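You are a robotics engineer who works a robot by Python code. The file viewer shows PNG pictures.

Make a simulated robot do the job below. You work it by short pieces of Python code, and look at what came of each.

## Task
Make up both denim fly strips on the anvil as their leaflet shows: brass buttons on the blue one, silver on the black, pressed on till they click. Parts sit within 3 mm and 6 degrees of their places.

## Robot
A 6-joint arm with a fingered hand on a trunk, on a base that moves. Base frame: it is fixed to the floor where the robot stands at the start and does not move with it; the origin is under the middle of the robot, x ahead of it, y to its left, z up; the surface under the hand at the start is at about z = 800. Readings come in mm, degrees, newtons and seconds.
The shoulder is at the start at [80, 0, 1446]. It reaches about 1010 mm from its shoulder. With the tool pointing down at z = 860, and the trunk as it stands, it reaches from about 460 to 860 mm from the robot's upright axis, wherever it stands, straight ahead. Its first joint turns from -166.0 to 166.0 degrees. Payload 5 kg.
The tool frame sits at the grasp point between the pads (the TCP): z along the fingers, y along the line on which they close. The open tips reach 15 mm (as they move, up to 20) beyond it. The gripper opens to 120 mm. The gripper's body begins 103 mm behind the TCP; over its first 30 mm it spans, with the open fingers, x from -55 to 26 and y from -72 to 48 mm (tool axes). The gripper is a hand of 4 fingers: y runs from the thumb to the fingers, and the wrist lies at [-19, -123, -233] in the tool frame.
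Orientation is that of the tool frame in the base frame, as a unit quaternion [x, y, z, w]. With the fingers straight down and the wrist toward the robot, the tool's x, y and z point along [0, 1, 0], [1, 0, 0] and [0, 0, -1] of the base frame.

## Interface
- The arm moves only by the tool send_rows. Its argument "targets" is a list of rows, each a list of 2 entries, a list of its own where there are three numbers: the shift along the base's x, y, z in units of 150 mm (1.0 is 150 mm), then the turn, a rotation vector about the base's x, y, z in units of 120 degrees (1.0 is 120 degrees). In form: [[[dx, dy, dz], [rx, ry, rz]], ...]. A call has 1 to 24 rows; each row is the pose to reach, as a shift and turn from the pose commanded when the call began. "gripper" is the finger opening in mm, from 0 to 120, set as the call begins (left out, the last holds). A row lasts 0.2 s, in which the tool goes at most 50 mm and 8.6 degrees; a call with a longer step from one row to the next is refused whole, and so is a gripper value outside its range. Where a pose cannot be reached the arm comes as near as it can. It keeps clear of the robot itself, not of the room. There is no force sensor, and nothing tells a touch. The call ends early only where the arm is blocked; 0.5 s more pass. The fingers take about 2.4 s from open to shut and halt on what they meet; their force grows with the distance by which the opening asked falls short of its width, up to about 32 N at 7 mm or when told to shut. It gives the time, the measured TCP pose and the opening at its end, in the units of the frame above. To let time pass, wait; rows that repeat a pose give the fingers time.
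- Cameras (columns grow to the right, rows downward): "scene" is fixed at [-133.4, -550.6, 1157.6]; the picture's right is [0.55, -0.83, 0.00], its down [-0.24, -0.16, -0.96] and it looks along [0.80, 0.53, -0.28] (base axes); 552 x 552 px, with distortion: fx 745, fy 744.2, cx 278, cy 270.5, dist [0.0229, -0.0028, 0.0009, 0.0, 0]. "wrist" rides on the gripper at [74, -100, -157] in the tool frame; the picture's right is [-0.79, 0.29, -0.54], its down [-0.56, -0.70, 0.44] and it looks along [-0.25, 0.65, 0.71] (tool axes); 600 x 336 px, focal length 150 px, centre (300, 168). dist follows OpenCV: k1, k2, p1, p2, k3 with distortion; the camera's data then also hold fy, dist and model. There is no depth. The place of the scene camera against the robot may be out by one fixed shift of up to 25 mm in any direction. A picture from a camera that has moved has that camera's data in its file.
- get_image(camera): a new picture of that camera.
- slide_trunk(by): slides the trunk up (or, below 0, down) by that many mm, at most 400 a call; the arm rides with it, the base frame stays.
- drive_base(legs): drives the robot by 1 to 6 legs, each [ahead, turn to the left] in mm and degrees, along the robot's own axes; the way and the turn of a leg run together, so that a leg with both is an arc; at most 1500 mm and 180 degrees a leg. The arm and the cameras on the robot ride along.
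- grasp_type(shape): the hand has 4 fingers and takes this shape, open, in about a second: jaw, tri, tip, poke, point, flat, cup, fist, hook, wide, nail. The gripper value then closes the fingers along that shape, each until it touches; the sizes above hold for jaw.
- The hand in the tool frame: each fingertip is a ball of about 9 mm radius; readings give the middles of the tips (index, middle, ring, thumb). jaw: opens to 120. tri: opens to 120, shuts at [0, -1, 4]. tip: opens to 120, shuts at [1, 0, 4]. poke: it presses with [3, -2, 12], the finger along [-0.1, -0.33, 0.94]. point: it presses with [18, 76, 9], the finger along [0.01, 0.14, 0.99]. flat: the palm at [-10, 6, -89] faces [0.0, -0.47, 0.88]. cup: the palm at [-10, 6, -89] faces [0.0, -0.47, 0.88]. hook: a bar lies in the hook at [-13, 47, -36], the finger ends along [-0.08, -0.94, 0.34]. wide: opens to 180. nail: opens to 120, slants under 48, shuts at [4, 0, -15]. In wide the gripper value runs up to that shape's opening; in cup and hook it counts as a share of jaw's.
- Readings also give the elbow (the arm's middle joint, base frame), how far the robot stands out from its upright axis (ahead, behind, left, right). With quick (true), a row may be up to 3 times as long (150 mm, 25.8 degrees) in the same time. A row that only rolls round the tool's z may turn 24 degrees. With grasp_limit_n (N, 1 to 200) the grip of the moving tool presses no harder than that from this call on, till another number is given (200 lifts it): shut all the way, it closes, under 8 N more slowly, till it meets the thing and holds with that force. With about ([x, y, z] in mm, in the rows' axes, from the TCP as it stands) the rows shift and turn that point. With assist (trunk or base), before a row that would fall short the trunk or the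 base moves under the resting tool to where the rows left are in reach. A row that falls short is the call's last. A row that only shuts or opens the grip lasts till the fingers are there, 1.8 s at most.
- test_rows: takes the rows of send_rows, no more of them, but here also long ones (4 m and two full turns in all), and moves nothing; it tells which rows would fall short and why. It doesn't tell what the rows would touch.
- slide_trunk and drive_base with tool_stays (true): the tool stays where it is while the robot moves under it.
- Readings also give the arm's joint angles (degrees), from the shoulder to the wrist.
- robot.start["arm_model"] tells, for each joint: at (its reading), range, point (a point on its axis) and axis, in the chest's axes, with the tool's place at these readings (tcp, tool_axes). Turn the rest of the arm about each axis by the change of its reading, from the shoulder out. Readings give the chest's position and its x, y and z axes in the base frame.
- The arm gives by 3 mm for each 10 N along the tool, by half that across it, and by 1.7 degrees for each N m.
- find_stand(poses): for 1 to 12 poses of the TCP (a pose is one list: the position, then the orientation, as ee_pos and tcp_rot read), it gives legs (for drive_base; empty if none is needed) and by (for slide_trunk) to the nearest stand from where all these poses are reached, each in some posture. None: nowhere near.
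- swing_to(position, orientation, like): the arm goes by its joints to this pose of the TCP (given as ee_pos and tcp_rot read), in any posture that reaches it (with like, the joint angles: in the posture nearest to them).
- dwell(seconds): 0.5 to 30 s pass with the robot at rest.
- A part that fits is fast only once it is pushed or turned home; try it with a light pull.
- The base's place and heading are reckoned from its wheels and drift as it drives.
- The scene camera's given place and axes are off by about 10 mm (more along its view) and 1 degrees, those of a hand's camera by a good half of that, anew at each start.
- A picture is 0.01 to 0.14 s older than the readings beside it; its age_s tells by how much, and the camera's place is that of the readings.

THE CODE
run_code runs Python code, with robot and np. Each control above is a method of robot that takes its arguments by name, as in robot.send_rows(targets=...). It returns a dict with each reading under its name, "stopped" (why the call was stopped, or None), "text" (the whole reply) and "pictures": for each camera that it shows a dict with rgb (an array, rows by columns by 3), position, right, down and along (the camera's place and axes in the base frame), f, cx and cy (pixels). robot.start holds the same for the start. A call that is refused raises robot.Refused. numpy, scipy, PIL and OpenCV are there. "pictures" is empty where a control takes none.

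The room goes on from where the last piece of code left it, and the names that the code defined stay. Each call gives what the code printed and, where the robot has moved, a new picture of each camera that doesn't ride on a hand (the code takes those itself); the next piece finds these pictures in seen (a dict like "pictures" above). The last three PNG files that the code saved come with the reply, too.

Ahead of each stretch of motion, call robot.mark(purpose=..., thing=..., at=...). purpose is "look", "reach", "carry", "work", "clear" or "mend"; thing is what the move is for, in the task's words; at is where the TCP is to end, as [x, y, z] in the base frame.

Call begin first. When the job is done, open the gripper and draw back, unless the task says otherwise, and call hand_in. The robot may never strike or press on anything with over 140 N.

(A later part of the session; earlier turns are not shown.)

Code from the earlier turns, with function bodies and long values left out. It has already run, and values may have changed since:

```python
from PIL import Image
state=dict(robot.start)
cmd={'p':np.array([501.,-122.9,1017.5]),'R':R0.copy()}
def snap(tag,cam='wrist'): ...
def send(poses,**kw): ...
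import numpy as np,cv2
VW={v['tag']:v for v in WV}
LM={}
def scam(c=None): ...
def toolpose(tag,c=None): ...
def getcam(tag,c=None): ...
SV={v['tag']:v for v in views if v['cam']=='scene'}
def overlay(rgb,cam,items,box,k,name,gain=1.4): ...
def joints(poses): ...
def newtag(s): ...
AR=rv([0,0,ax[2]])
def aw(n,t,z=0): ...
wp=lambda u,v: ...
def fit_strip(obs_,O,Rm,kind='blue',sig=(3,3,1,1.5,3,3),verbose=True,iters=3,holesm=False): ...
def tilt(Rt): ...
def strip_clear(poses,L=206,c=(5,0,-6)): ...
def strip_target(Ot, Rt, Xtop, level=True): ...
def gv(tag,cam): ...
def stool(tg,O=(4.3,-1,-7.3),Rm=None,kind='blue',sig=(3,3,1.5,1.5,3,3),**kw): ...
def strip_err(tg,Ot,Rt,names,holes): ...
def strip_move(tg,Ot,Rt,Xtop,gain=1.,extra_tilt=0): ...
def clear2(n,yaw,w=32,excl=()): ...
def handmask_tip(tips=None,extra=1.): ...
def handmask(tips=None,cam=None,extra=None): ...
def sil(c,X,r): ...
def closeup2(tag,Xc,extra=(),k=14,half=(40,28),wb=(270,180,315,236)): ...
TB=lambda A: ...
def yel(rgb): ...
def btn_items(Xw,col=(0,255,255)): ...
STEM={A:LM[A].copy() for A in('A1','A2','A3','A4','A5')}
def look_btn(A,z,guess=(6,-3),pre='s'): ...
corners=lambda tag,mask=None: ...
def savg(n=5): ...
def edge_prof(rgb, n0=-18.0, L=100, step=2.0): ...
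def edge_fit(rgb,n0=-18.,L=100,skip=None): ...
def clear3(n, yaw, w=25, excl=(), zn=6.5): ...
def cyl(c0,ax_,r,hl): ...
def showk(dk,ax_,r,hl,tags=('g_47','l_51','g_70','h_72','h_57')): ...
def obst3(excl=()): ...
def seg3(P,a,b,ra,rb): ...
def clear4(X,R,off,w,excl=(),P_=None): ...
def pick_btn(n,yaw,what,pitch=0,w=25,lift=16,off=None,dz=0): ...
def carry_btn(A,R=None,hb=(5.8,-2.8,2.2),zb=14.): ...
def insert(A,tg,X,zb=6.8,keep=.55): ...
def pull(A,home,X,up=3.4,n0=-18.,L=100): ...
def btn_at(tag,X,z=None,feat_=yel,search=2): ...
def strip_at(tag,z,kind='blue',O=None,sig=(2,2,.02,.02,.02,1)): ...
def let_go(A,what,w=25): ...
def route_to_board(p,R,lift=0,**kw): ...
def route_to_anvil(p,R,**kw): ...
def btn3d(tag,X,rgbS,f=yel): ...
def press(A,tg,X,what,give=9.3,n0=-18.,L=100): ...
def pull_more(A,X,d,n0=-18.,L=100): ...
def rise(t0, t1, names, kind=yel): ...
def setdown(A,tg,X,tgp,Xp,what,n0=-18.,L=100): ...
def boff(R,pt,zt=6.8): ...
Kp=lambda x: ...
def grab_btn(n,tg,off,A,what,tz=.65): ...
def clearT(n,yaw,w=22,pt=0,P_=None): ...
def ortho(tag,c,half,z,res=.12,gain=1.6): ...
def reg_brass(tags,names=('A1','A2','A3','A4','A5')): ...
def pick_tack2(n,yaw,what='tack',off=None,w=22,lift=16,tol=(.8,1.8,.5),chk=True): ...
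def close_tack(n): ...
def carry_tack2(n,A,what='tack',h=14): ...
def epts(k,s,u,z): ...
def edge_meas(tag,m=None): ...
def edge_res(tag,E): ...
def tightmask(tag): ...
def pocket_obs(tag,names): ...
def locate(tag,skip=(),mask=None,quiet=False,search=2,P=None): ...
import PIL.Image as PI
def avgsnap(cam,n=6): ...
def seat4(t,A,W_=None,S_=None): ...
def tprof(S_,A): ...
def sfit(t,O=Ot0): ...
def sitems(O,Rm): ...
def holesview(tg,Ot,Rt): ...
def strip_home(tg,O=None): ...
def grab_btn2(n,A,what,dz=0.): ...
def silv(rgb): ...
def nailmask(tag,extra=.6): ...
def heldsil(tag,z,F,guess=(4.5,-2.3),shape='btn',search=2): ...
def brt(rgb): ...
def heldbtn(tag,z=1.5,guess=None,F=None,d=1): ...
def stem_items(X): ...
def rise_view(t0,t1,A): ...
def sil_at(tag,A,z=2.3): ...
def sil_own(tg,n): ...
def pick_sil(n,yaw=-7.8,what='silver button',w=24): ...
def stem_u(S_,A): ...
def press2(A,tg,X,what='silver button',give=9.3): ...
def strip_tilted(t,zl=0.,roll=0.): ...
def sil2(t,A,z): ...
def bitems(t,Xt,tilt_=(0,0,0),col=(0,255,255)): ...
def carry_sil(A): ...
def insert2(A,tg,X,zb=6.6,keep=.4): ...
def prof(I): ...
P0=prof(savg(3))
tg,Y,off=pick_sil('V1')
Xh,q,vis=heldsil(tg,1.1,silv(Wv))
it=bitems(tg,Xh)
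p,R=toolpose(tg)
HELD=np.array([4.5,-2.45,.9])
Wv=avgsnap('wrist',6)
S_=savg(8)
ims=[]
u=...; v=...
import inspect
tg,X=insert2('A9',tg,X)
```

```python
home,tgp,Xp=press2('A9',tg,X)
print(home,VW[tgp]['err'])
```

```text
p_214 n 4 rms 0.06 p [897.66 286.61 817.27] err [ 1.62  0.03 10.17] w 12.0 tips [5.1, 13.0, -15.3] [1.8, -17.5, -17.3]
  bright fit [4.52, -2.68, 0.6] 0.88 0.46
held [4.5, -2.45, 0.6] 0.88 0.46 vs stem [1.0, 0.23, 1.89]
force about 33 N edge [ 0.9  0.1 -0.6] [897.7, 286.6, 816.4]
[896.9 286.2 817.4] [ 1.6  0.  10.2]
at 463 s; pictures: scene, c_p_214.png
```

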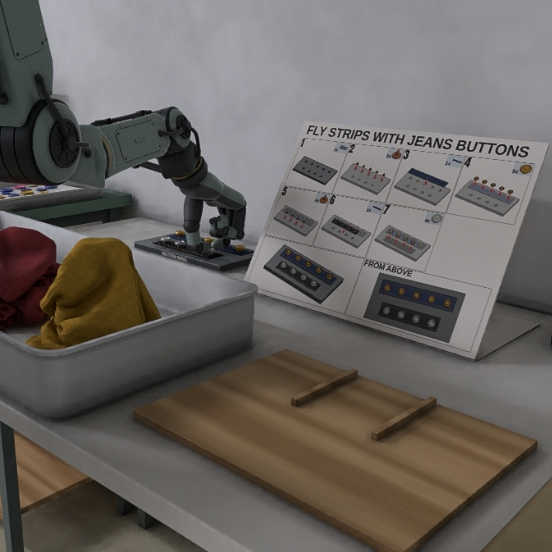

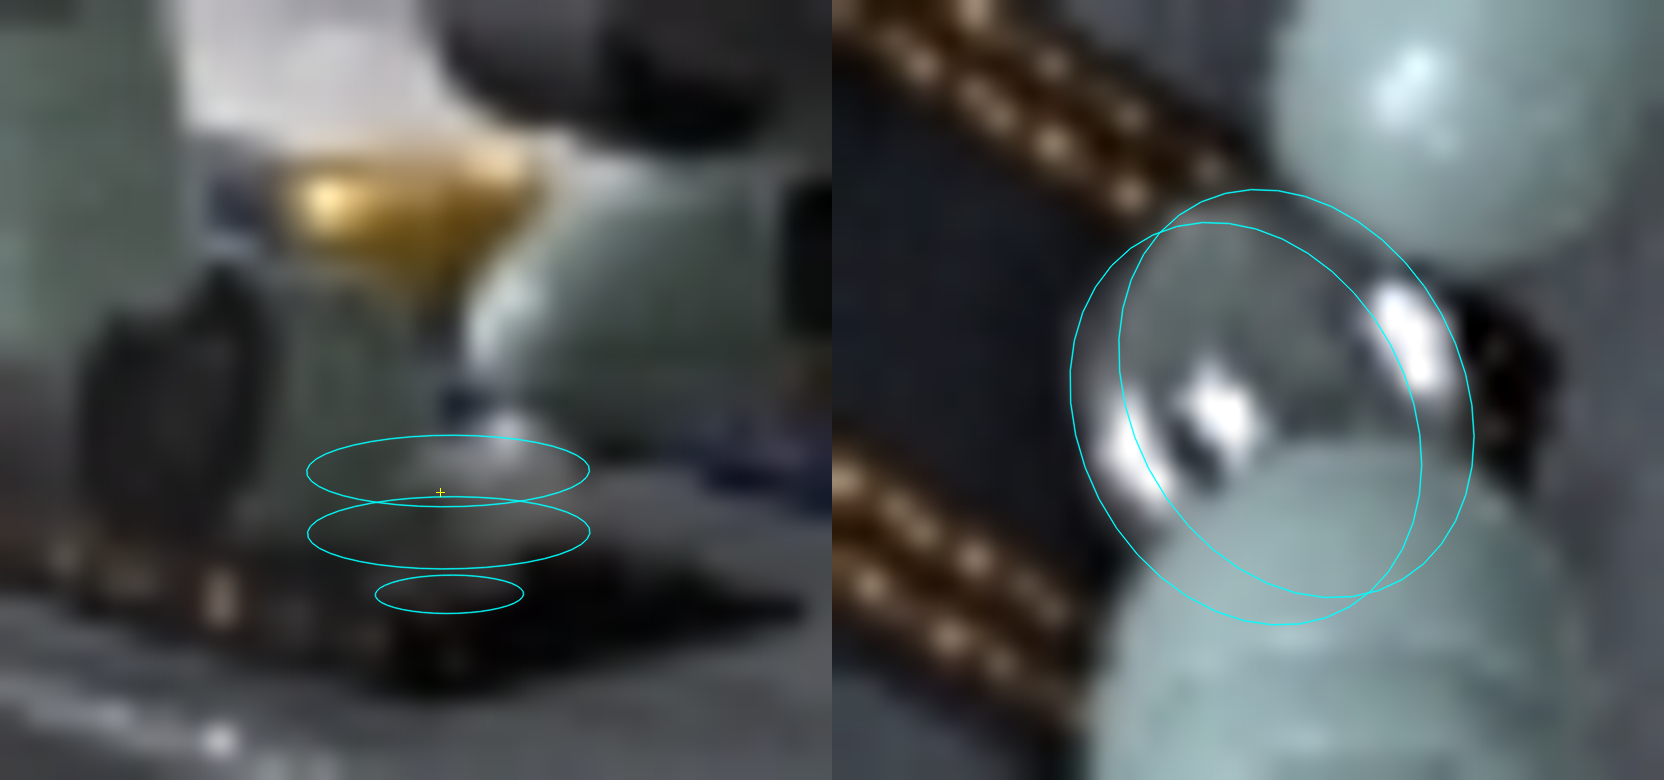

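```python
X=np.array([HELD[0],HELD[1],1.1]); P0=prof(savg(3))
tg,X=pull('A9',home+[.3,.2,0],X,up=1.7,n0=-74,L=80)
print(P0); print(prof(savg(3))-P0); print(state['ee_pos'])
rise_view(tgp,tg,'A9')
```

```text
q_215 n 4 rms 0.03 p [896.85 286.62 818.79] err [-0.39  0.19 -0.31] w 9.4 tips [5.4, 12.7, -14.3] [3.7, -18.0, -15.7]
  bright fit [5.8, -2.93, 1.1] 0.9 0.44
held [4.5, -2.45, 1.1] 0.9 0.44 vs stem [0.19, 0.13, 2.89]
edge [ 1.1  0.4 -0.3]
[ 0.9  0.2 -0.1  0.1 -0.7]
[0.3 0.3 0.4 0.2 0.3]
[897.2, 287.1, 818.7]
at 464 s; pictures: scene, c_q_215.png, o.png
```

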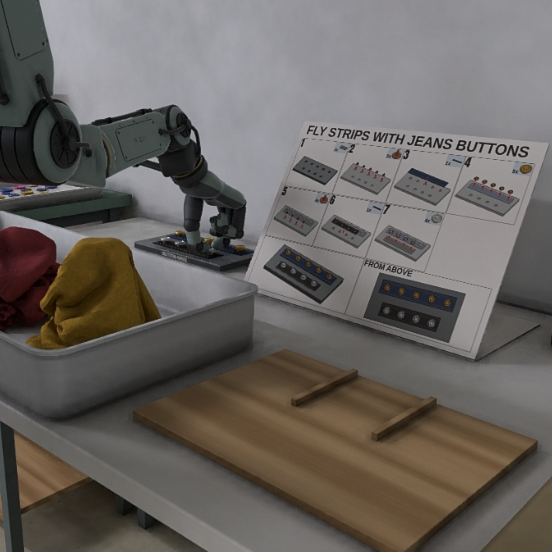

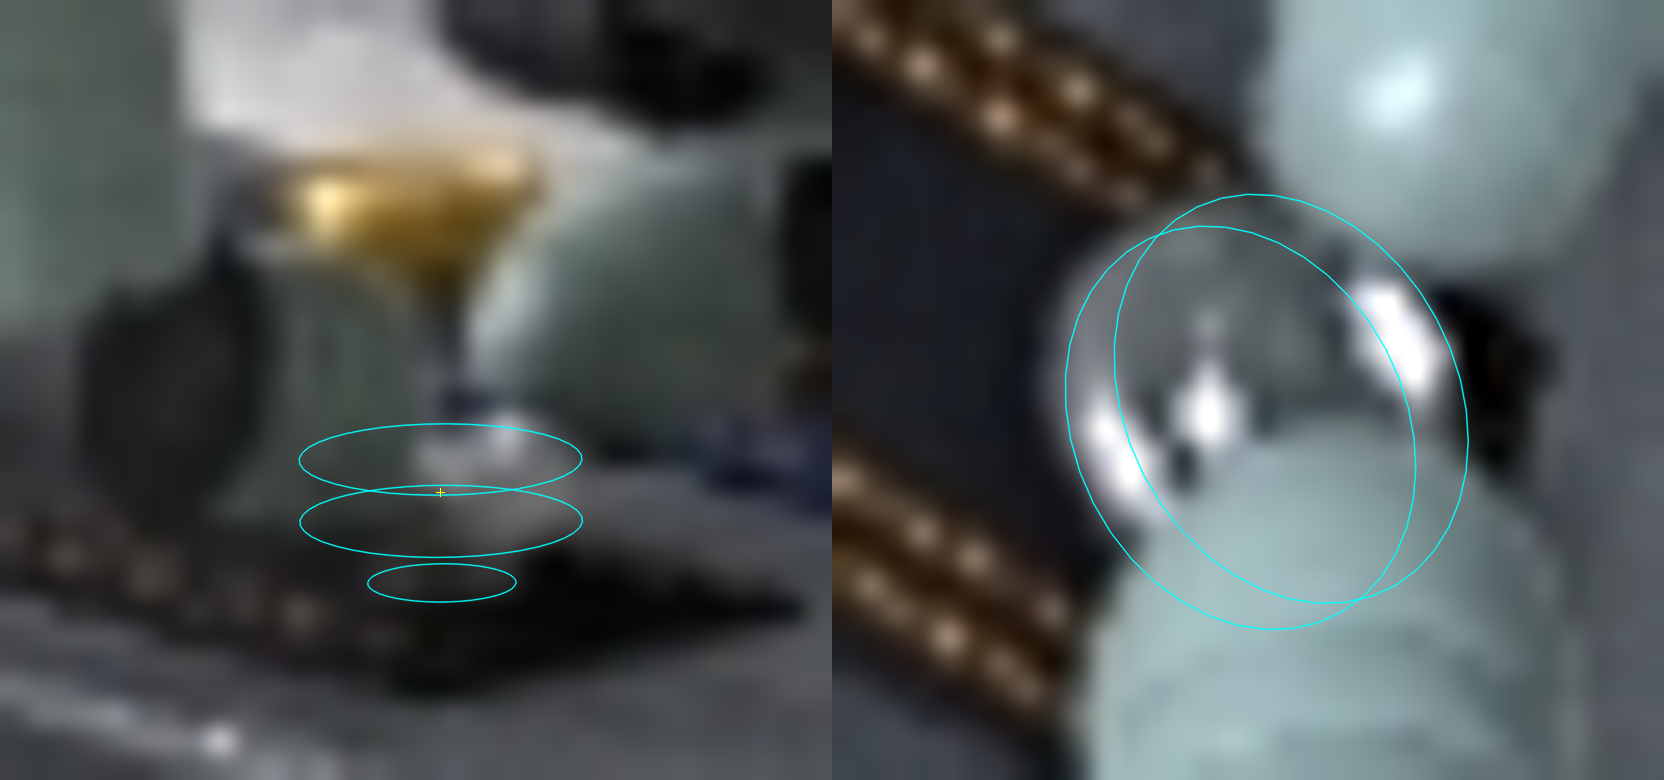

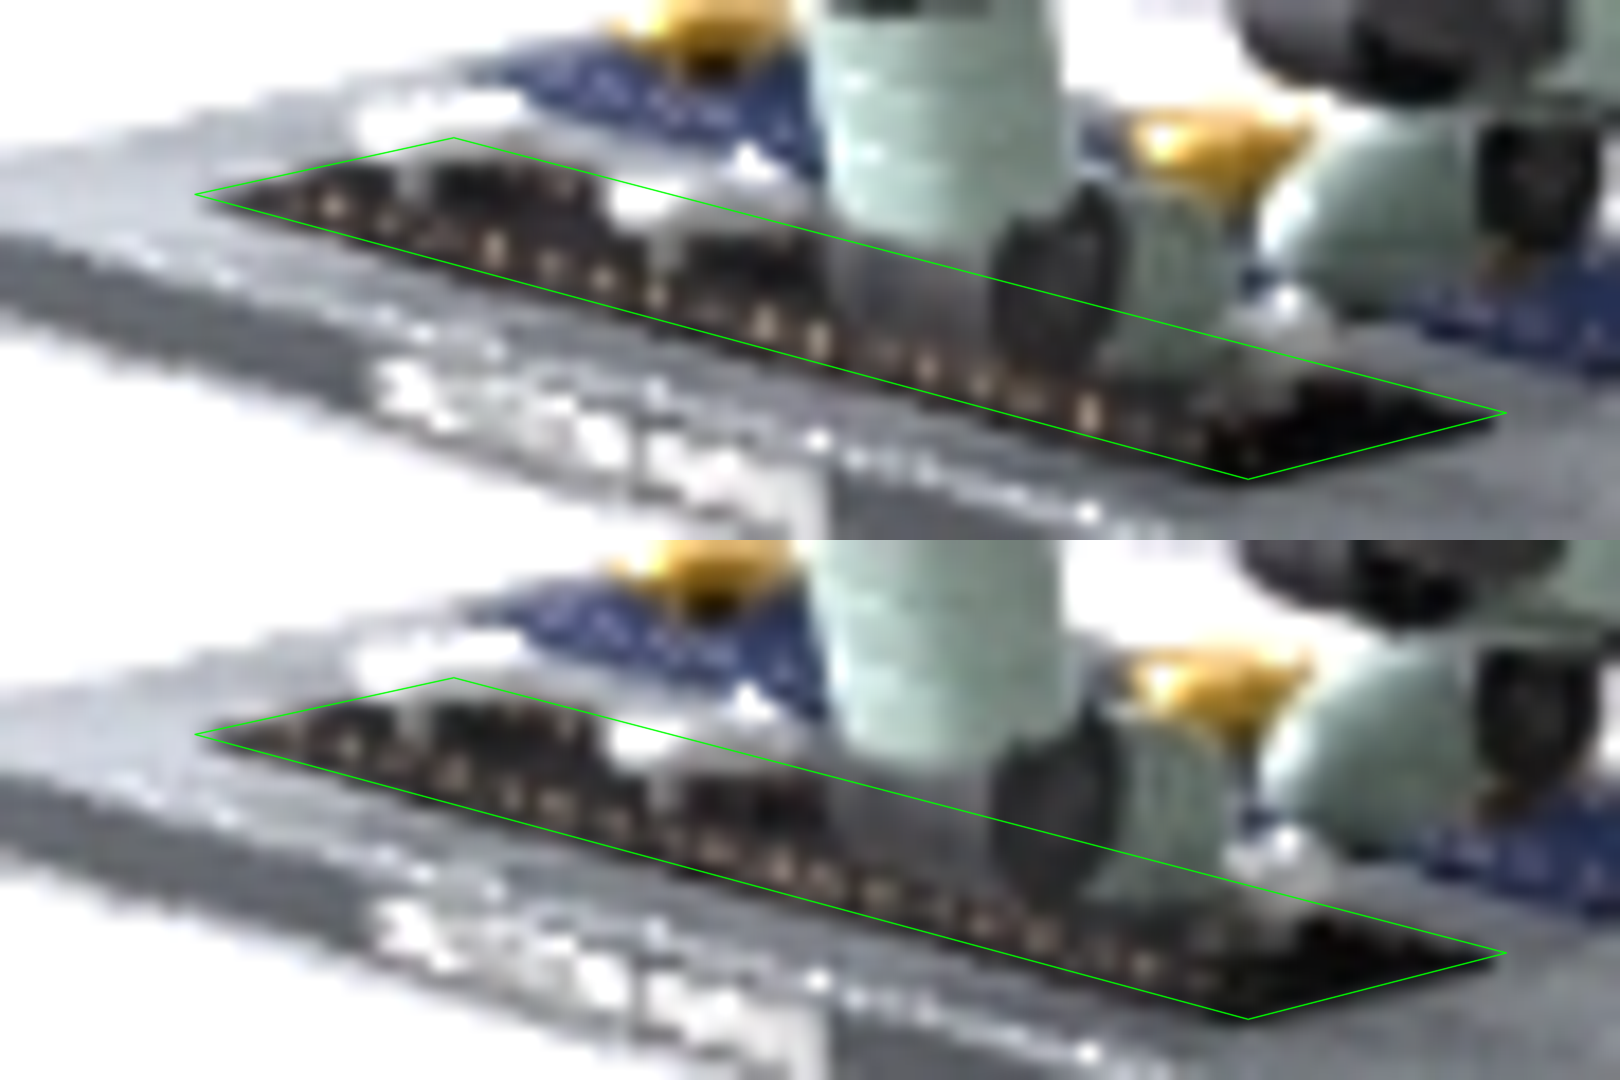

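```python
tg,X=pull_more('A9',X,np.array([-.2,0,2.0]),n0=-74,L=80)
print(prof(savg(3))-P0); print(state['ee_pos'])
rise_view(tgp,tg,'A9')
```

```text
q_216 n 4 rms 0.06 p [895.95 285.92 820.79] err [-1.08 -0.51 -0.31] w 9.4 tips [5.4, 12.7, -14.3] [3.7, -18.0, -15.7]
  bright fit [5.15, -2.55, 1.1] 0.9 0.42
held [4.5, -2.45, 1.1] 0.9 0.42 vs stem [-0.6, -0.69, 4.89]
edge [1.6 1.1 0.6]
[0.7 0.9 1.1 1.1 1.5]
[897.1, 285.3, 820.1]
at 465 s; pictures: scene, c_q_216.png, o.png
```

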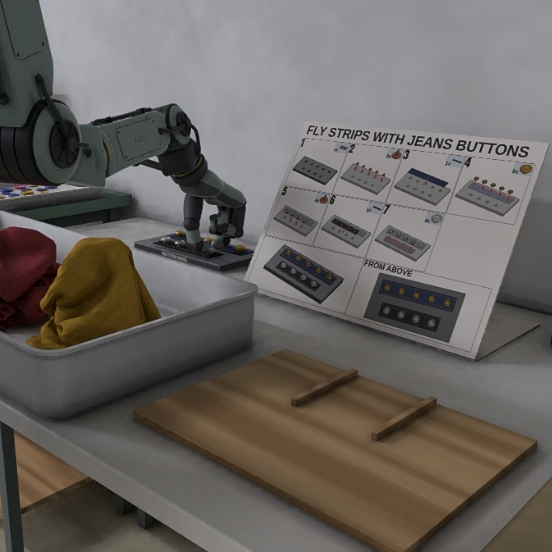

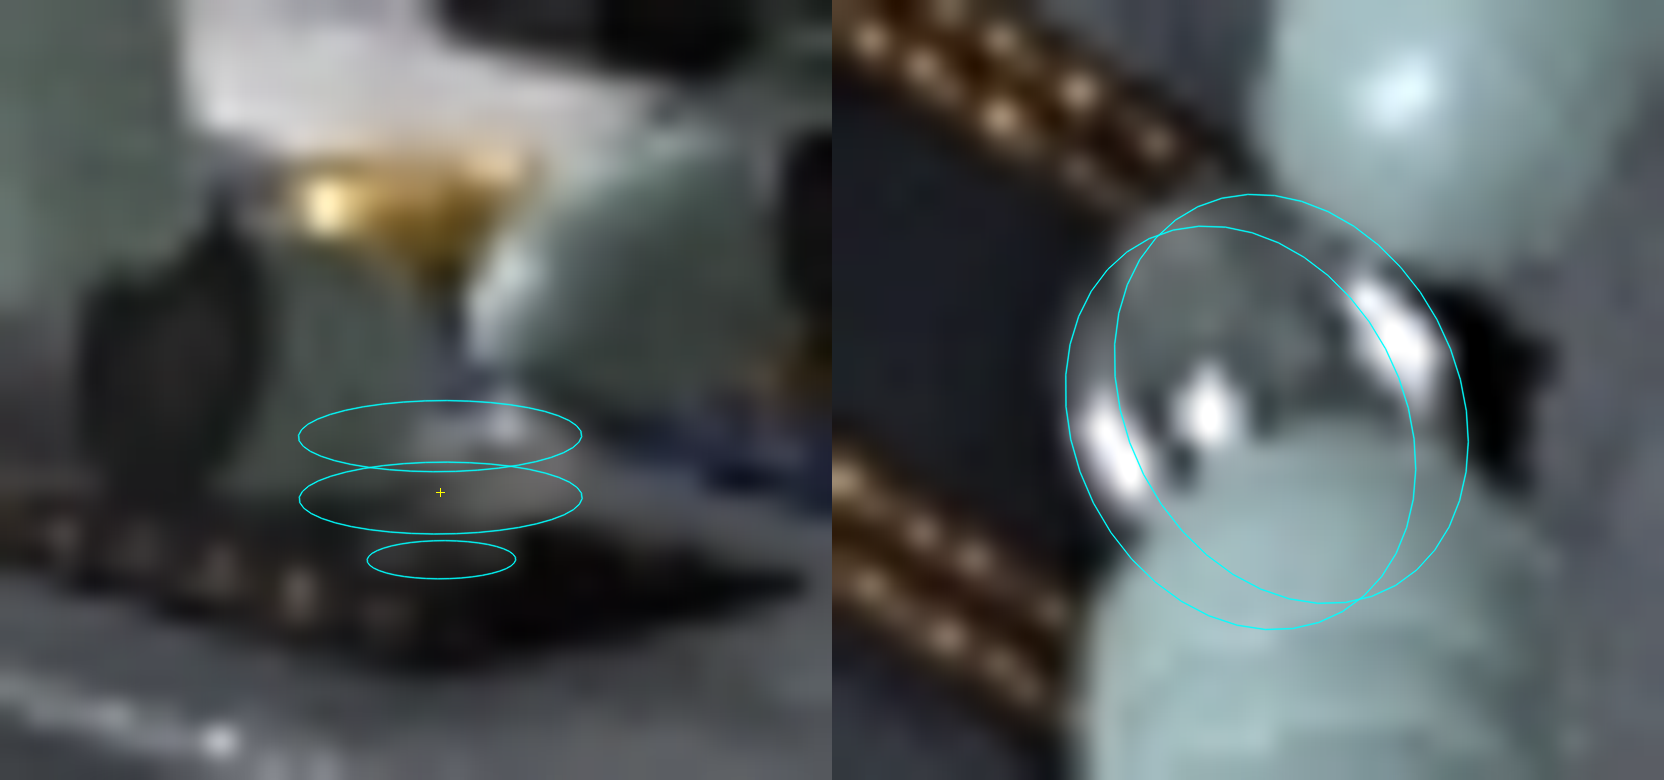

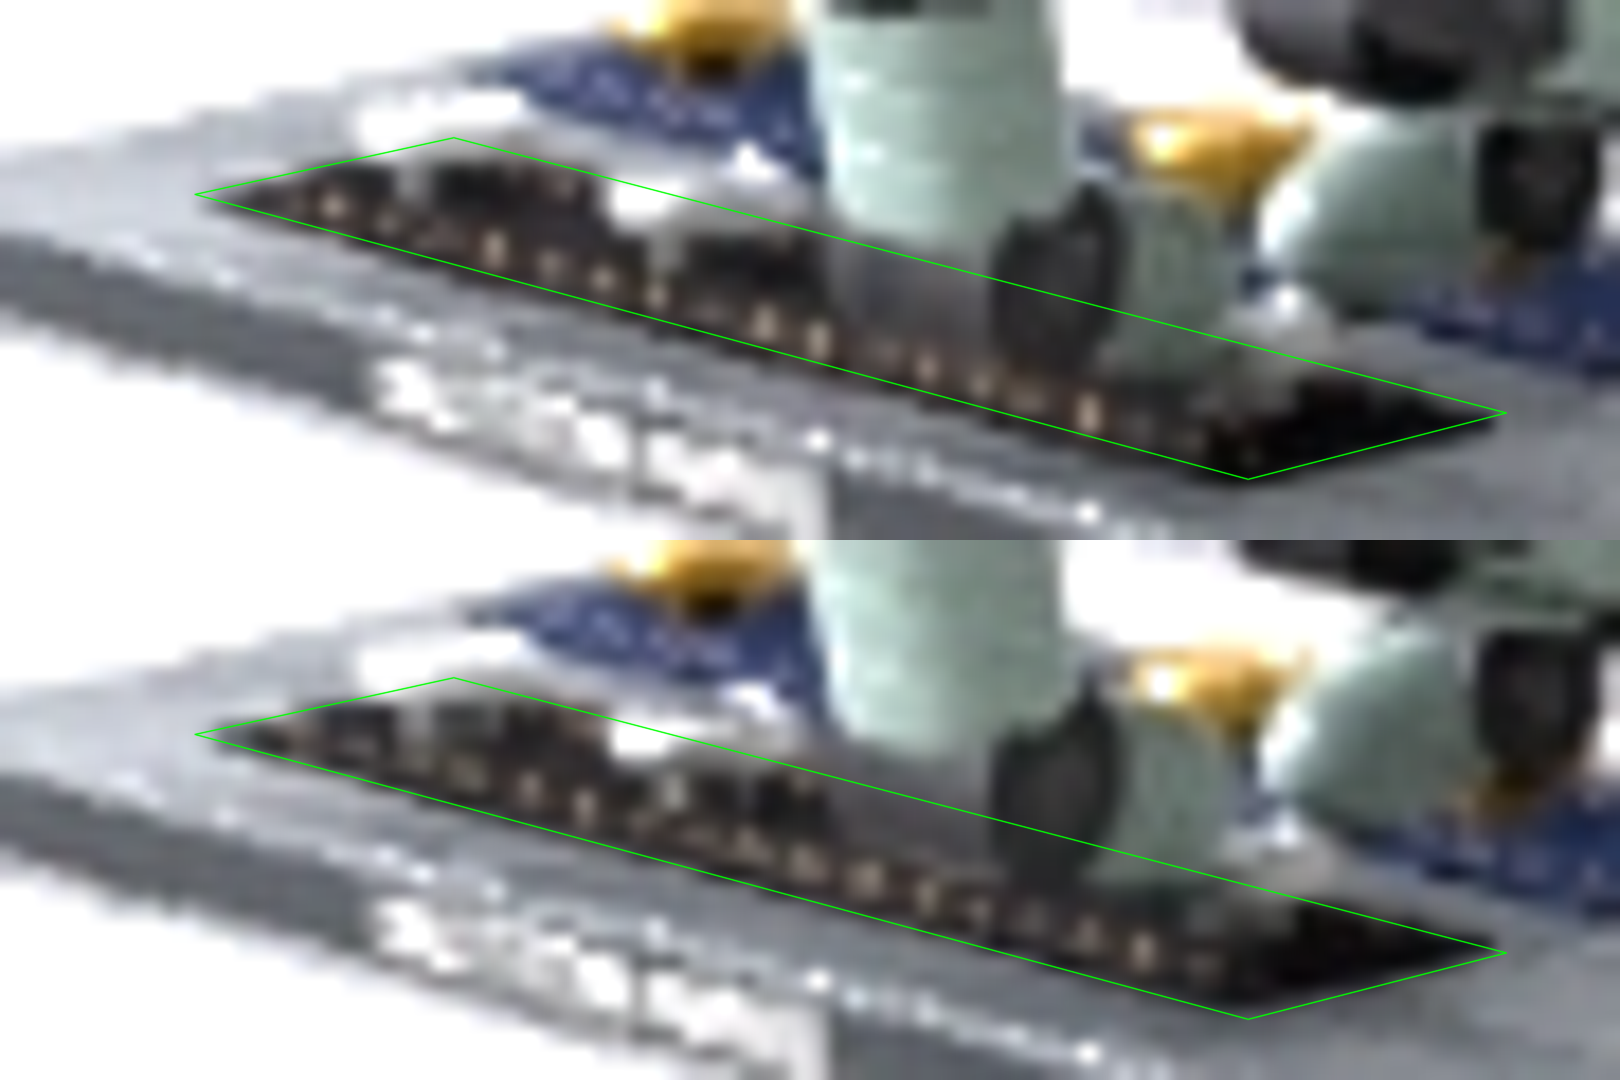

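```python
d=AR@np.array([-.3,.25,-2.8])
robot.mark(purpose='carry',thing='silver button',at=(cmd['p']+d).tolist())
send([(cmd['p']+d*[1,1,.4],cmd['R']),(cmd['p']+d,cmd['R'])])
tg,X=look_btn('A9',1.1,pre='d')
print(prof(savg(3))-P0, state['ee_pos'])
rise_view(tgp,tg,'A9')
```

```text
d_217 n 4 rms 0.09 p [897.12 286.37 819.06] err [ 0.34 -0.35  0.76] w 9.4 tips [5.4, 12.7, -14.3] [3.7, -18.0, -15.7]
  bright fit [5.64, -2.83, 1.1] 0.93 0.44
held [4.5, -2.45, 1.1] 0.93 0.44 vs stem [0.49, -0.08, 3.16]
[0.6 0.6 0.7 0.6 0.2] [896.4, 285.8, 817.3]
at 468 s; pictures: scene, c_d_217.png, o.png
```

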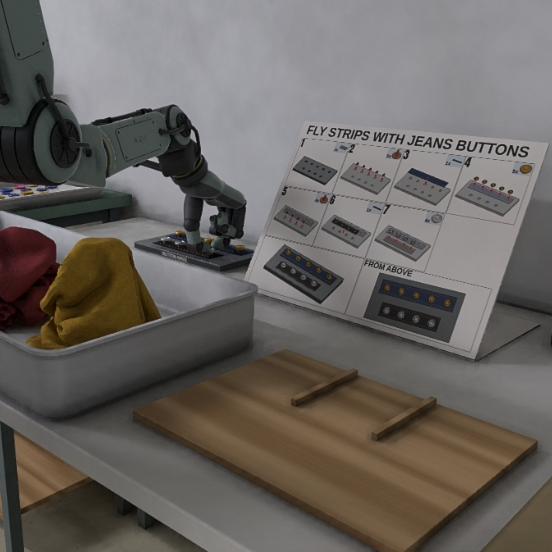

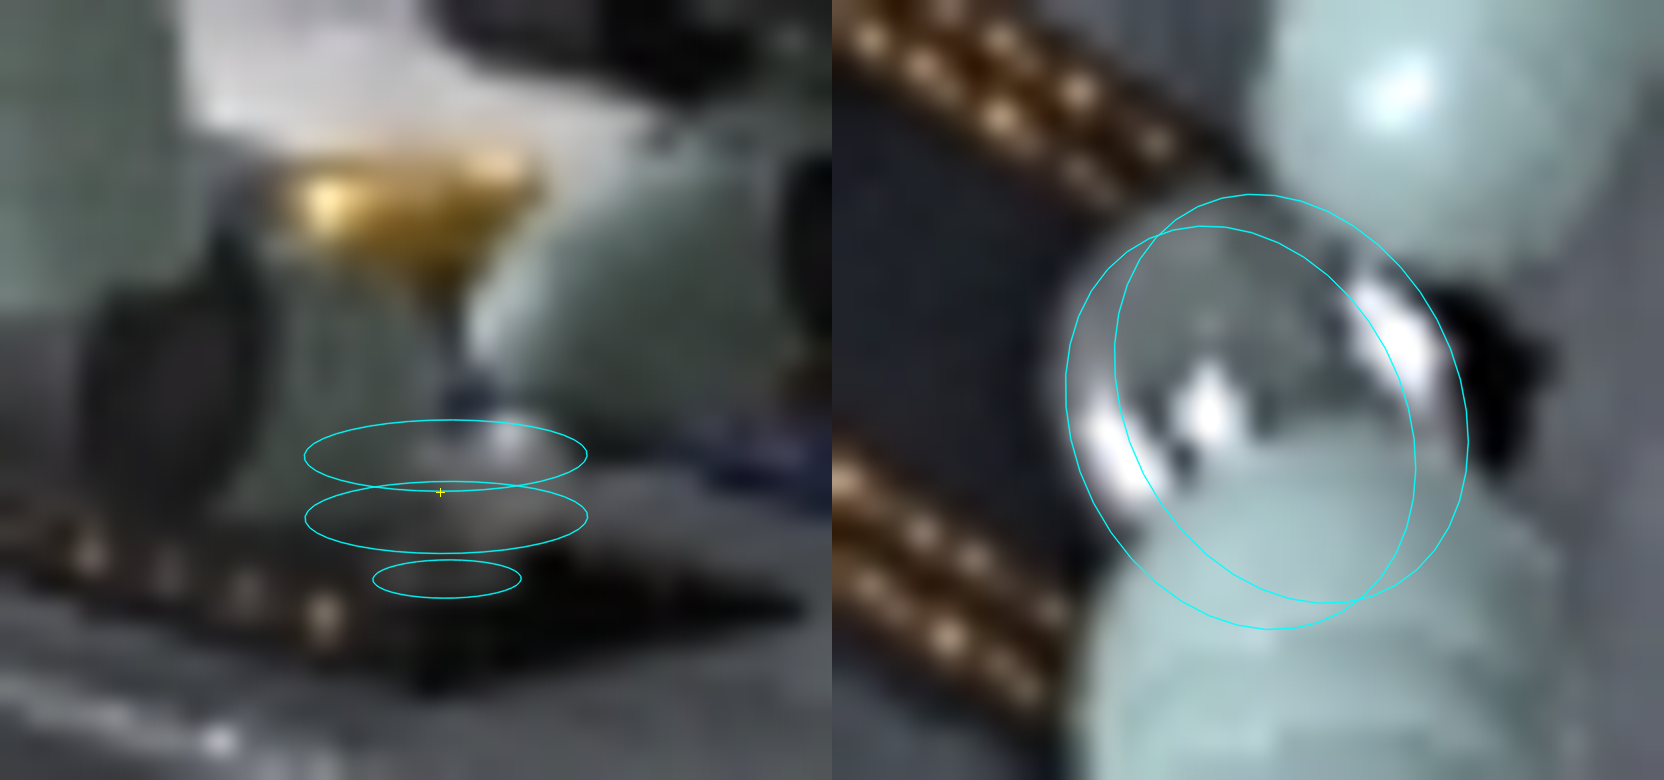

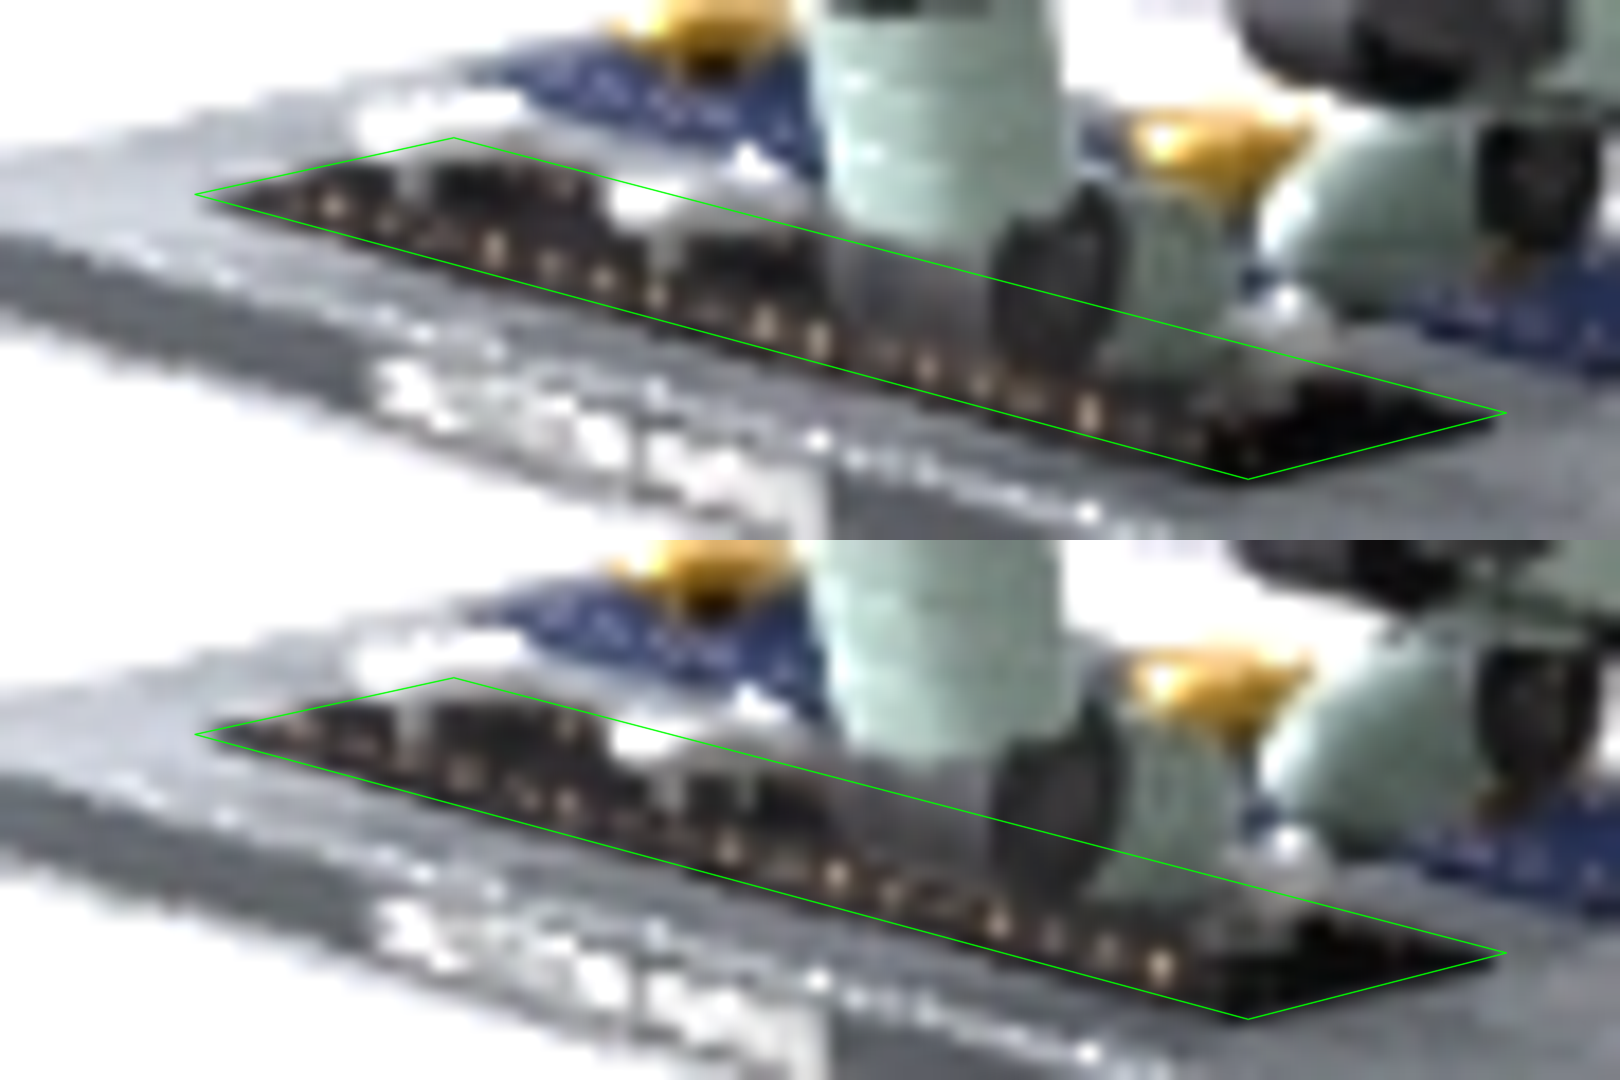

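```python
for t in ('h_212','s_213','p_214','q_215','q_216','d_217'):
    print(t, strip_tilted(t,0), [sil2(t,A,2.3) for A in ('A6','A7','A8')])
for i in range(3): print(prof(savg(4)))
for t in ('s_213','p_214','q_215','q_216','d_217'): print(t,prof(SV[t]['rgb']))
```

```text
h_212 [[1.16, -0.87, 2.22], [0.57, -0.87, 2.2], [-0.6, -0.86, 2.16]] [([1.07, 0.35, 2.3], np.float64(0.82)), ([0.13, 0.33, 2.3], np.float64(0.86)), ([-0.23, 0.48, 2.3], np.float64(0.85))]
s_213 [[1.14, 0.16, 2.14], [0.53, 0.17, 2.15], [-0.67, 0.18, 2.18]] [([0.81, 0.25, 2.3], np.float64(0.84)), ([0.23, 0.36, 2.3], np.float64(0.85)), ([-0.48, 0.27, 2.3], np.float64(0.86))]
p_214 [[1.32, 0.35, 2.17], [0.8, 0.35, 2.17], [-0.23, 0.36, 2.17]] [([1.02, 0.42, 2.3], np.float64(0.82)), ([0.35, 0.3, 2.3], np.float64(0.85)), ([-0.03, 0.48, 2.3], np.float64(0.85))]
q_215 [[1.46, 0.21, 2.17], [0.83, 0.22, 2.17], [-0.43, 0.23, 2.17]] [([1.0, 0.66, 2.3], np.float64(0.82)), ([0.21, 0.54, 2.3], np.float64(0.85)), ([-0.19, 0.65, 2.3], np.float64(0.85))]
q_216 [[1.78, 0.2, 2.14], [1.12, 0.2, 2.15], [-0.21, 0.21, 2.18]] [([1.04, 0.1, 2.3], np.float64(0.82)), ([0.47, 0.06, 2.3], np.float64(0.84)), ([0.44, -0.21, 2.3], np.float64(0.84))]
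d_217 [[1.98, 0.14, 2.16], [1.29, 0.15, 2.16], [-0.09, 0.16, 2.17]] [([1.0, 0.39, 2.3], np.float64(0.82)), ([0.68, 0.57, 2.3], np.float64(0.81)), ([0.44, 0.57, 2.3], np.float64(0.81))]
[ 1.4  0.8  0.6  0.6 -0.6]
[ 1.4  0.8  0.5  0.6 -0.6]
[ 1.4  0.8  0.5  0.5 -0.6]
s_213 [ 0.9  0.1 -0.2 -0.2 -0.8]
p_214 [ 0.9  0.2 -0.1  0.1 -0.7]
q_215 [ 1.1  0.5  0.3  0.3 -0.4]
q_216 [1.6 1.1 1.  1.1 0.7]
d_217 [ 1.6  1.   0.8  0.7 -0.5]
at 468 s; pictures: none, as the robot has not moved
```

```python
tg=let_go('A9','silver button',w=24)
print(prof(savg(4))-P0)
print(strip_tilted(tg,0), [sil2(tg,A,2.3) for A in ('A6','A7','A8','A9')])
rise_view(tgp,tg,'A9')
```

```text
[ 0.2  0.1 -0.  -0.2 -0.2]
[[1.79, 0.7, 2.13], [0.97, 0.71, 2.14], [-0.67, 0.73, 2.17]] [([0.99, 0.54, 2.3], np.float64(0.83)), ([0.76, 0.72, 2.3], np.float64(0.83)), ([0.09, 0.58, 2.3], np.float64(0.84)), ([-1.12, 0.69, 2.3], np.float64(0.61))]
at 470 s; pictures: scene, o.png
```

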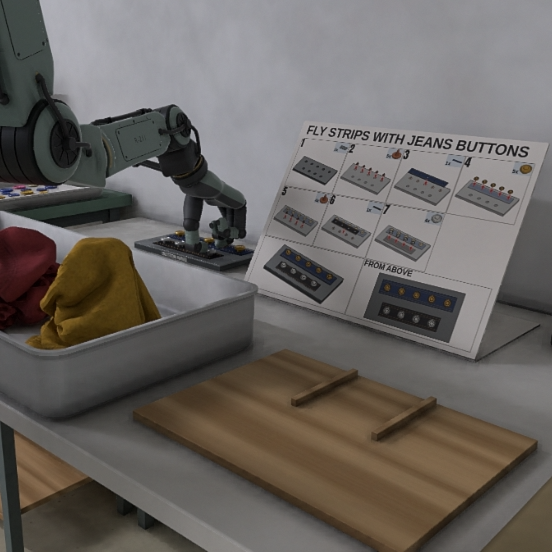

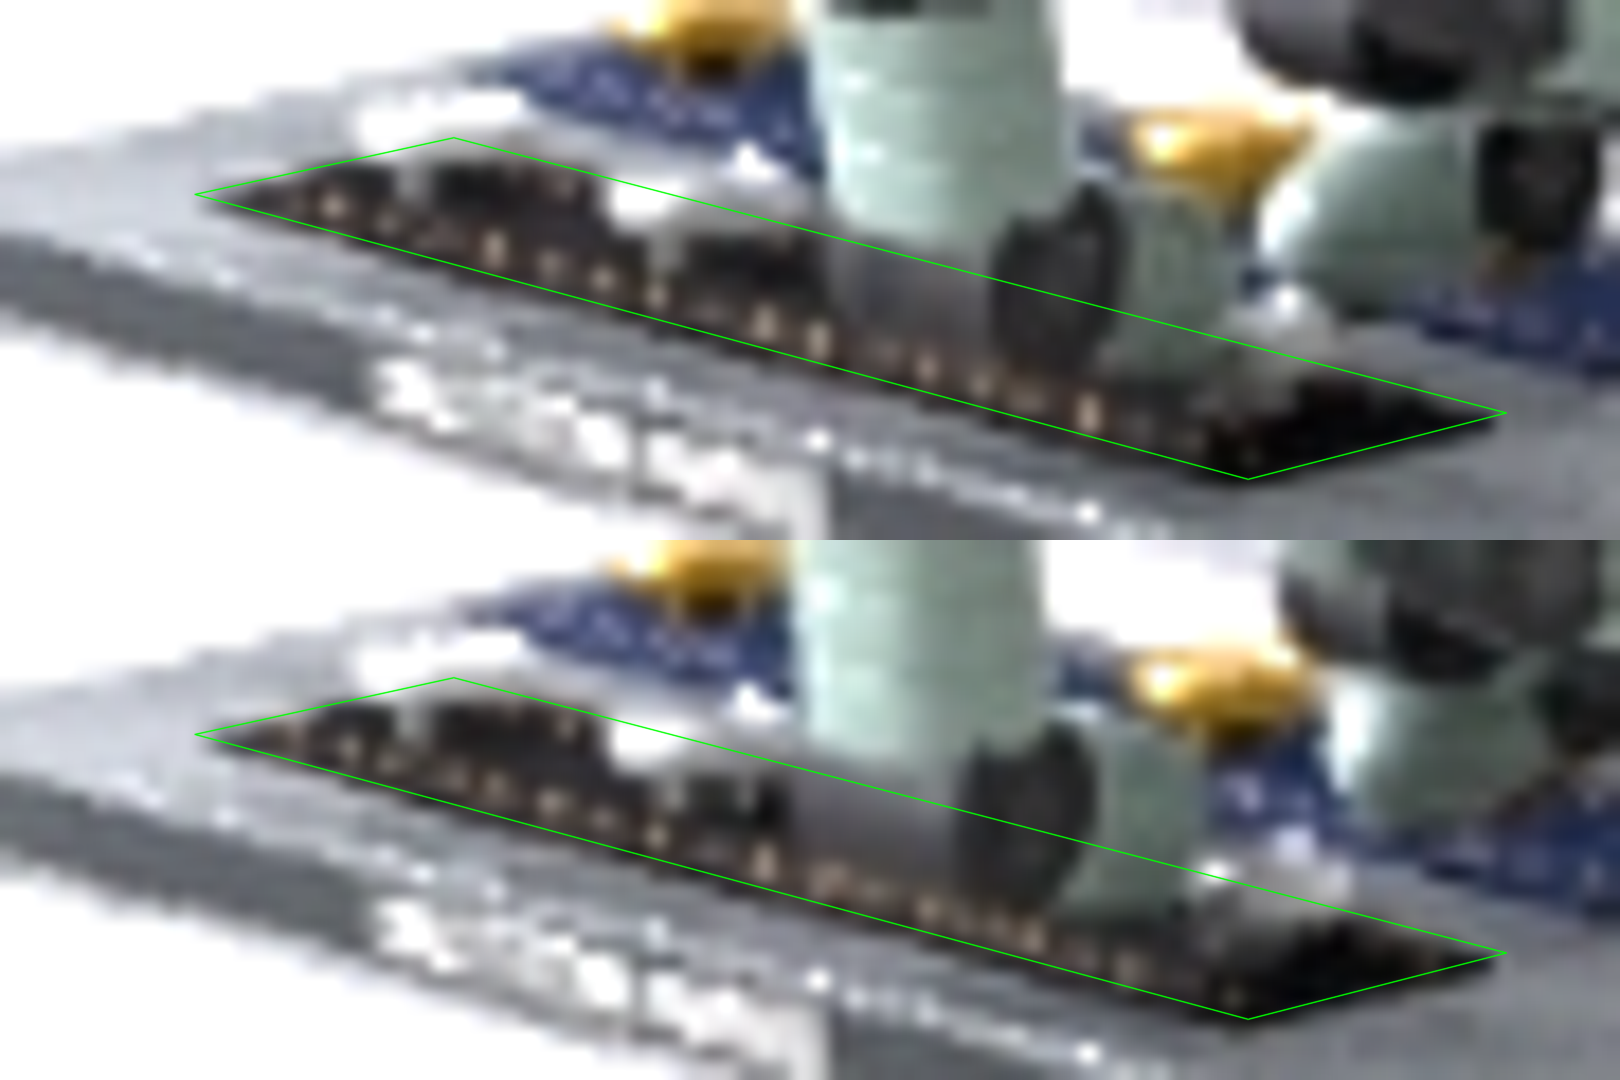

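```python
c=cmd['p'].copy()
end=c+np.array([-10,-4,48.])
robot.mark(purpose='clear',thing='silver button',at=end.tolist())
rows=[(c+np.array(v,float),cmd['R']) for v in ([0,0,5],[0,0,15],[-1,0,28],[-5,-2,40],[-10,-4,48])]
print(np.round(joints(rows)[:,4],1))
send(rows)
tg=newtag('f');locate(tg);SV[tg]=snap(tg,'scene')
I=VW[tg]['rgb']
cam=getcam(tg)
pts=np.array([cam.proj(LM[a]) for a in LM if a.startswith('A')]);print(pts.min(0),pts.max(0))
u0,v0=(pts.min(0)-30).astype(int);u1,v1=(pts.max(0)+30).astype(int)
PI.fromarray(np.clip(I[max(v0,0):v1,max(u0,0):u1],0,255).astype(np.uint8)).resize(((u1-max(u0,0))*7,(v1-max(v0,0))*7),PI.LANCZOS).save('fin_w.png')
```

```text
[7.6 7.6 7.5 6.9 6.3]
f_219 n 4 rms 0.04 p [885.38 282.08 867.64] err [-1.39 -0.64  1.34] w 24.6 tips [4.4, 21.0, -14.4] [2.2, -22.0, -16.0]
[198.4 125.6] [298. 203.]
at 471 s; pictures: scene, fin_w.png
```

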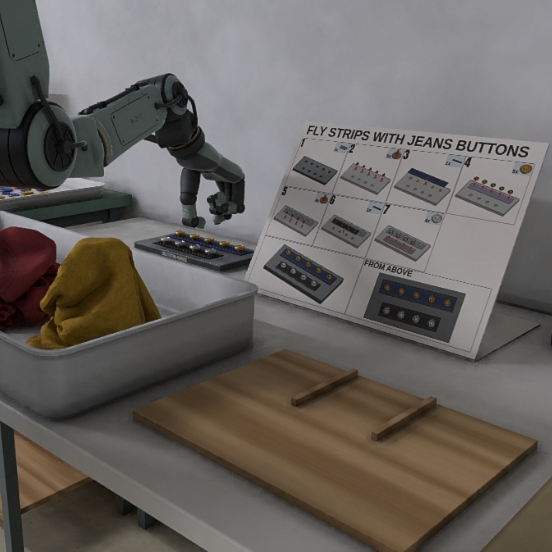

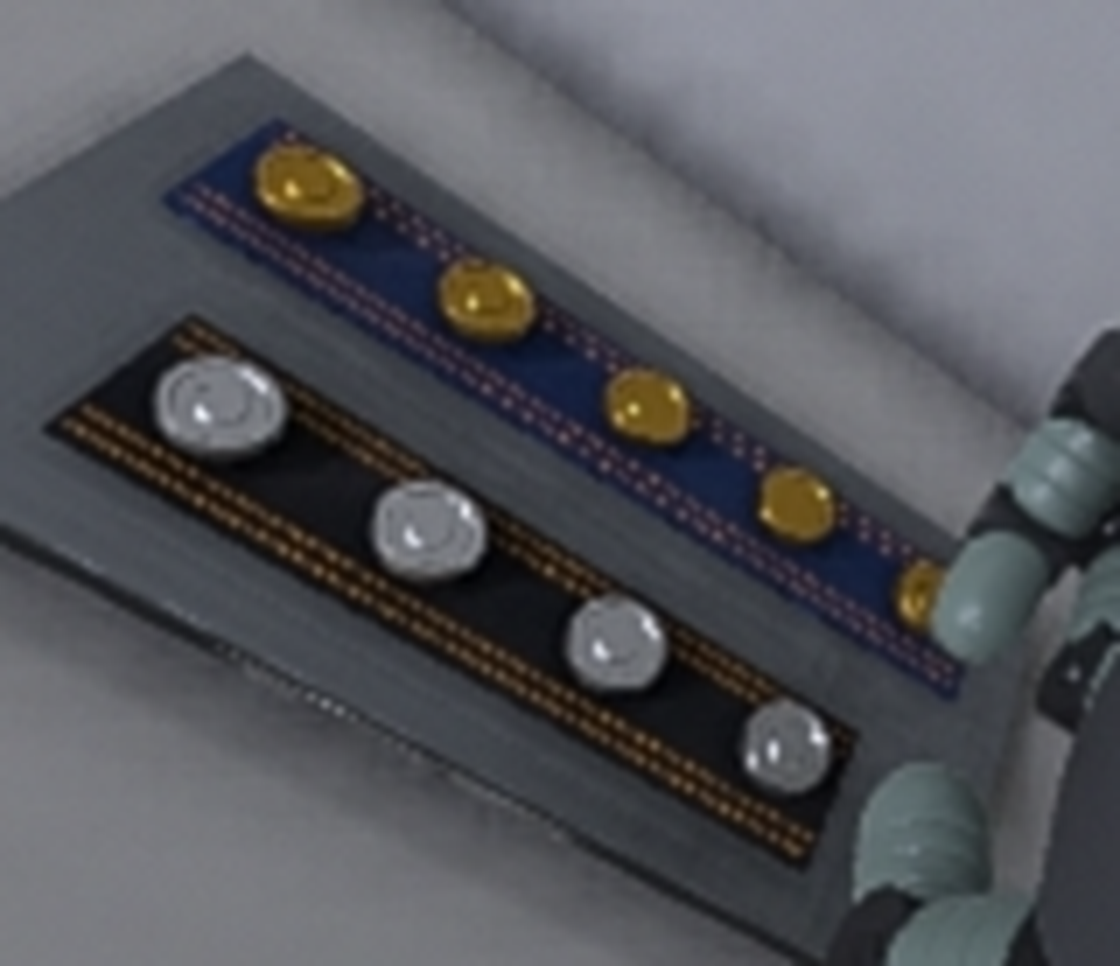

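```python
print(sorted(k for k in LM if k.startswith('A')))
for A in ('A6','A7','A8','A9'): print(A,sil2(tg,A,2.3))
for A in ('A1','A2','A3','A4','A5'):
    try:
        r=btn_at(tg,LM[A]+[0,0,2.3]); print(A,((r[0]-LM[A])@AR).round(2).tolist(),r[1:])
    except Exception as e: print(A,e)
strip_home(tg); print(strip_tilted(tg,0))
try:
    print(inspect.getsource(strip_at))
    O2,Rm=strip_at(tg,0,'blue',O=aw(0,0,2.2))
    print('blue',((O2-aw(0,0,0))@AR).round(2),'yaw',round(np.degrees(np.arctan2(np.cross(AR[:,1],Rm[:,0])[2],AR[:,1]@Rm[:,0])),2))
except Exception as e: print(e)
I=savg(6)
print(prof(I),edge_fit(I,-74,80),edge_fit(I,-18,100))
items=[]
for A in ('A1','A2','A3','A4','A5','A6','A7','A8','A9'): items+=btn_items(LM[A]+[0,0,2.3])[:1]
a=overlay(I,scam(),[],(130,222,262,274),12,None,1.5)
b=overlay(I,scam(),items,(130,222,262,274),12,None,1.5)
Image.fromarray(np.vstack([a,b])).save('fin_s.png')
PI.fromarray(np.clip(I[115:365,240:552],0,255).astype(np.uint8)).resize((312*5,250*5),PI.LANCZOS).save('fin_leaf.png')
```

```text
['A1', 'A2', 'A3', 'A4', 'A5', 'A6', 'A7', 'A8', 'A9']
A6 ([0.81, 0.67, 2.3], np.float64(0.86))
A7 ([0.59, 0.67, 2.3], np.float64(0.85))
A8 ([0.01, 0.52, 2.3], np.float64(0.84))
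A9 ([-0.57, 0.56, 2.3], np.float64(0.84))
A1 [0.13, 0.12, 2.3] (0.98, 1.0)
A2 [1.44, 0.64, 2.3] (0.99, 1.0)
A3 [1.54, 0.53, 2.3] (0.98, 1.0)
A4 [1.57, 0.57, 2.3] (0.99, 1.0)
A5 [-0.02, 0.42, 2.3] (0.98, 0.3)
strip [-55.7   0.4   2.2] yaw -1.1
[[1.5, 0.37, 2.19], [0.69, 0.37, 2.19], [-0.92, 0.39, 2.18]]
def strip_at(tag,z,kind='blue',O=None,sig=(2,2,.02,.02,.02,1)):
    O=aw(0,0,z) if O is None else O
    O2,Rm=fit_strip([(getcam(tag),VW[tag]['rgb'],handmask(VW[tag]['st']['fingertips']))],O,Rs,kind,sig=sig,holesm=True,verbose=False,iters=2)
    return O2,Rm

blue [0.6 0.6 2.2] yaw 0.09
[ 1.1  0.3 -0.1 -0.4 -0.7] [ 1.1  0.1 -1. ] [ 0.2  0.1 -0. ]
at 471 s; pictures: fin_s.png, fin_leaf.png
```

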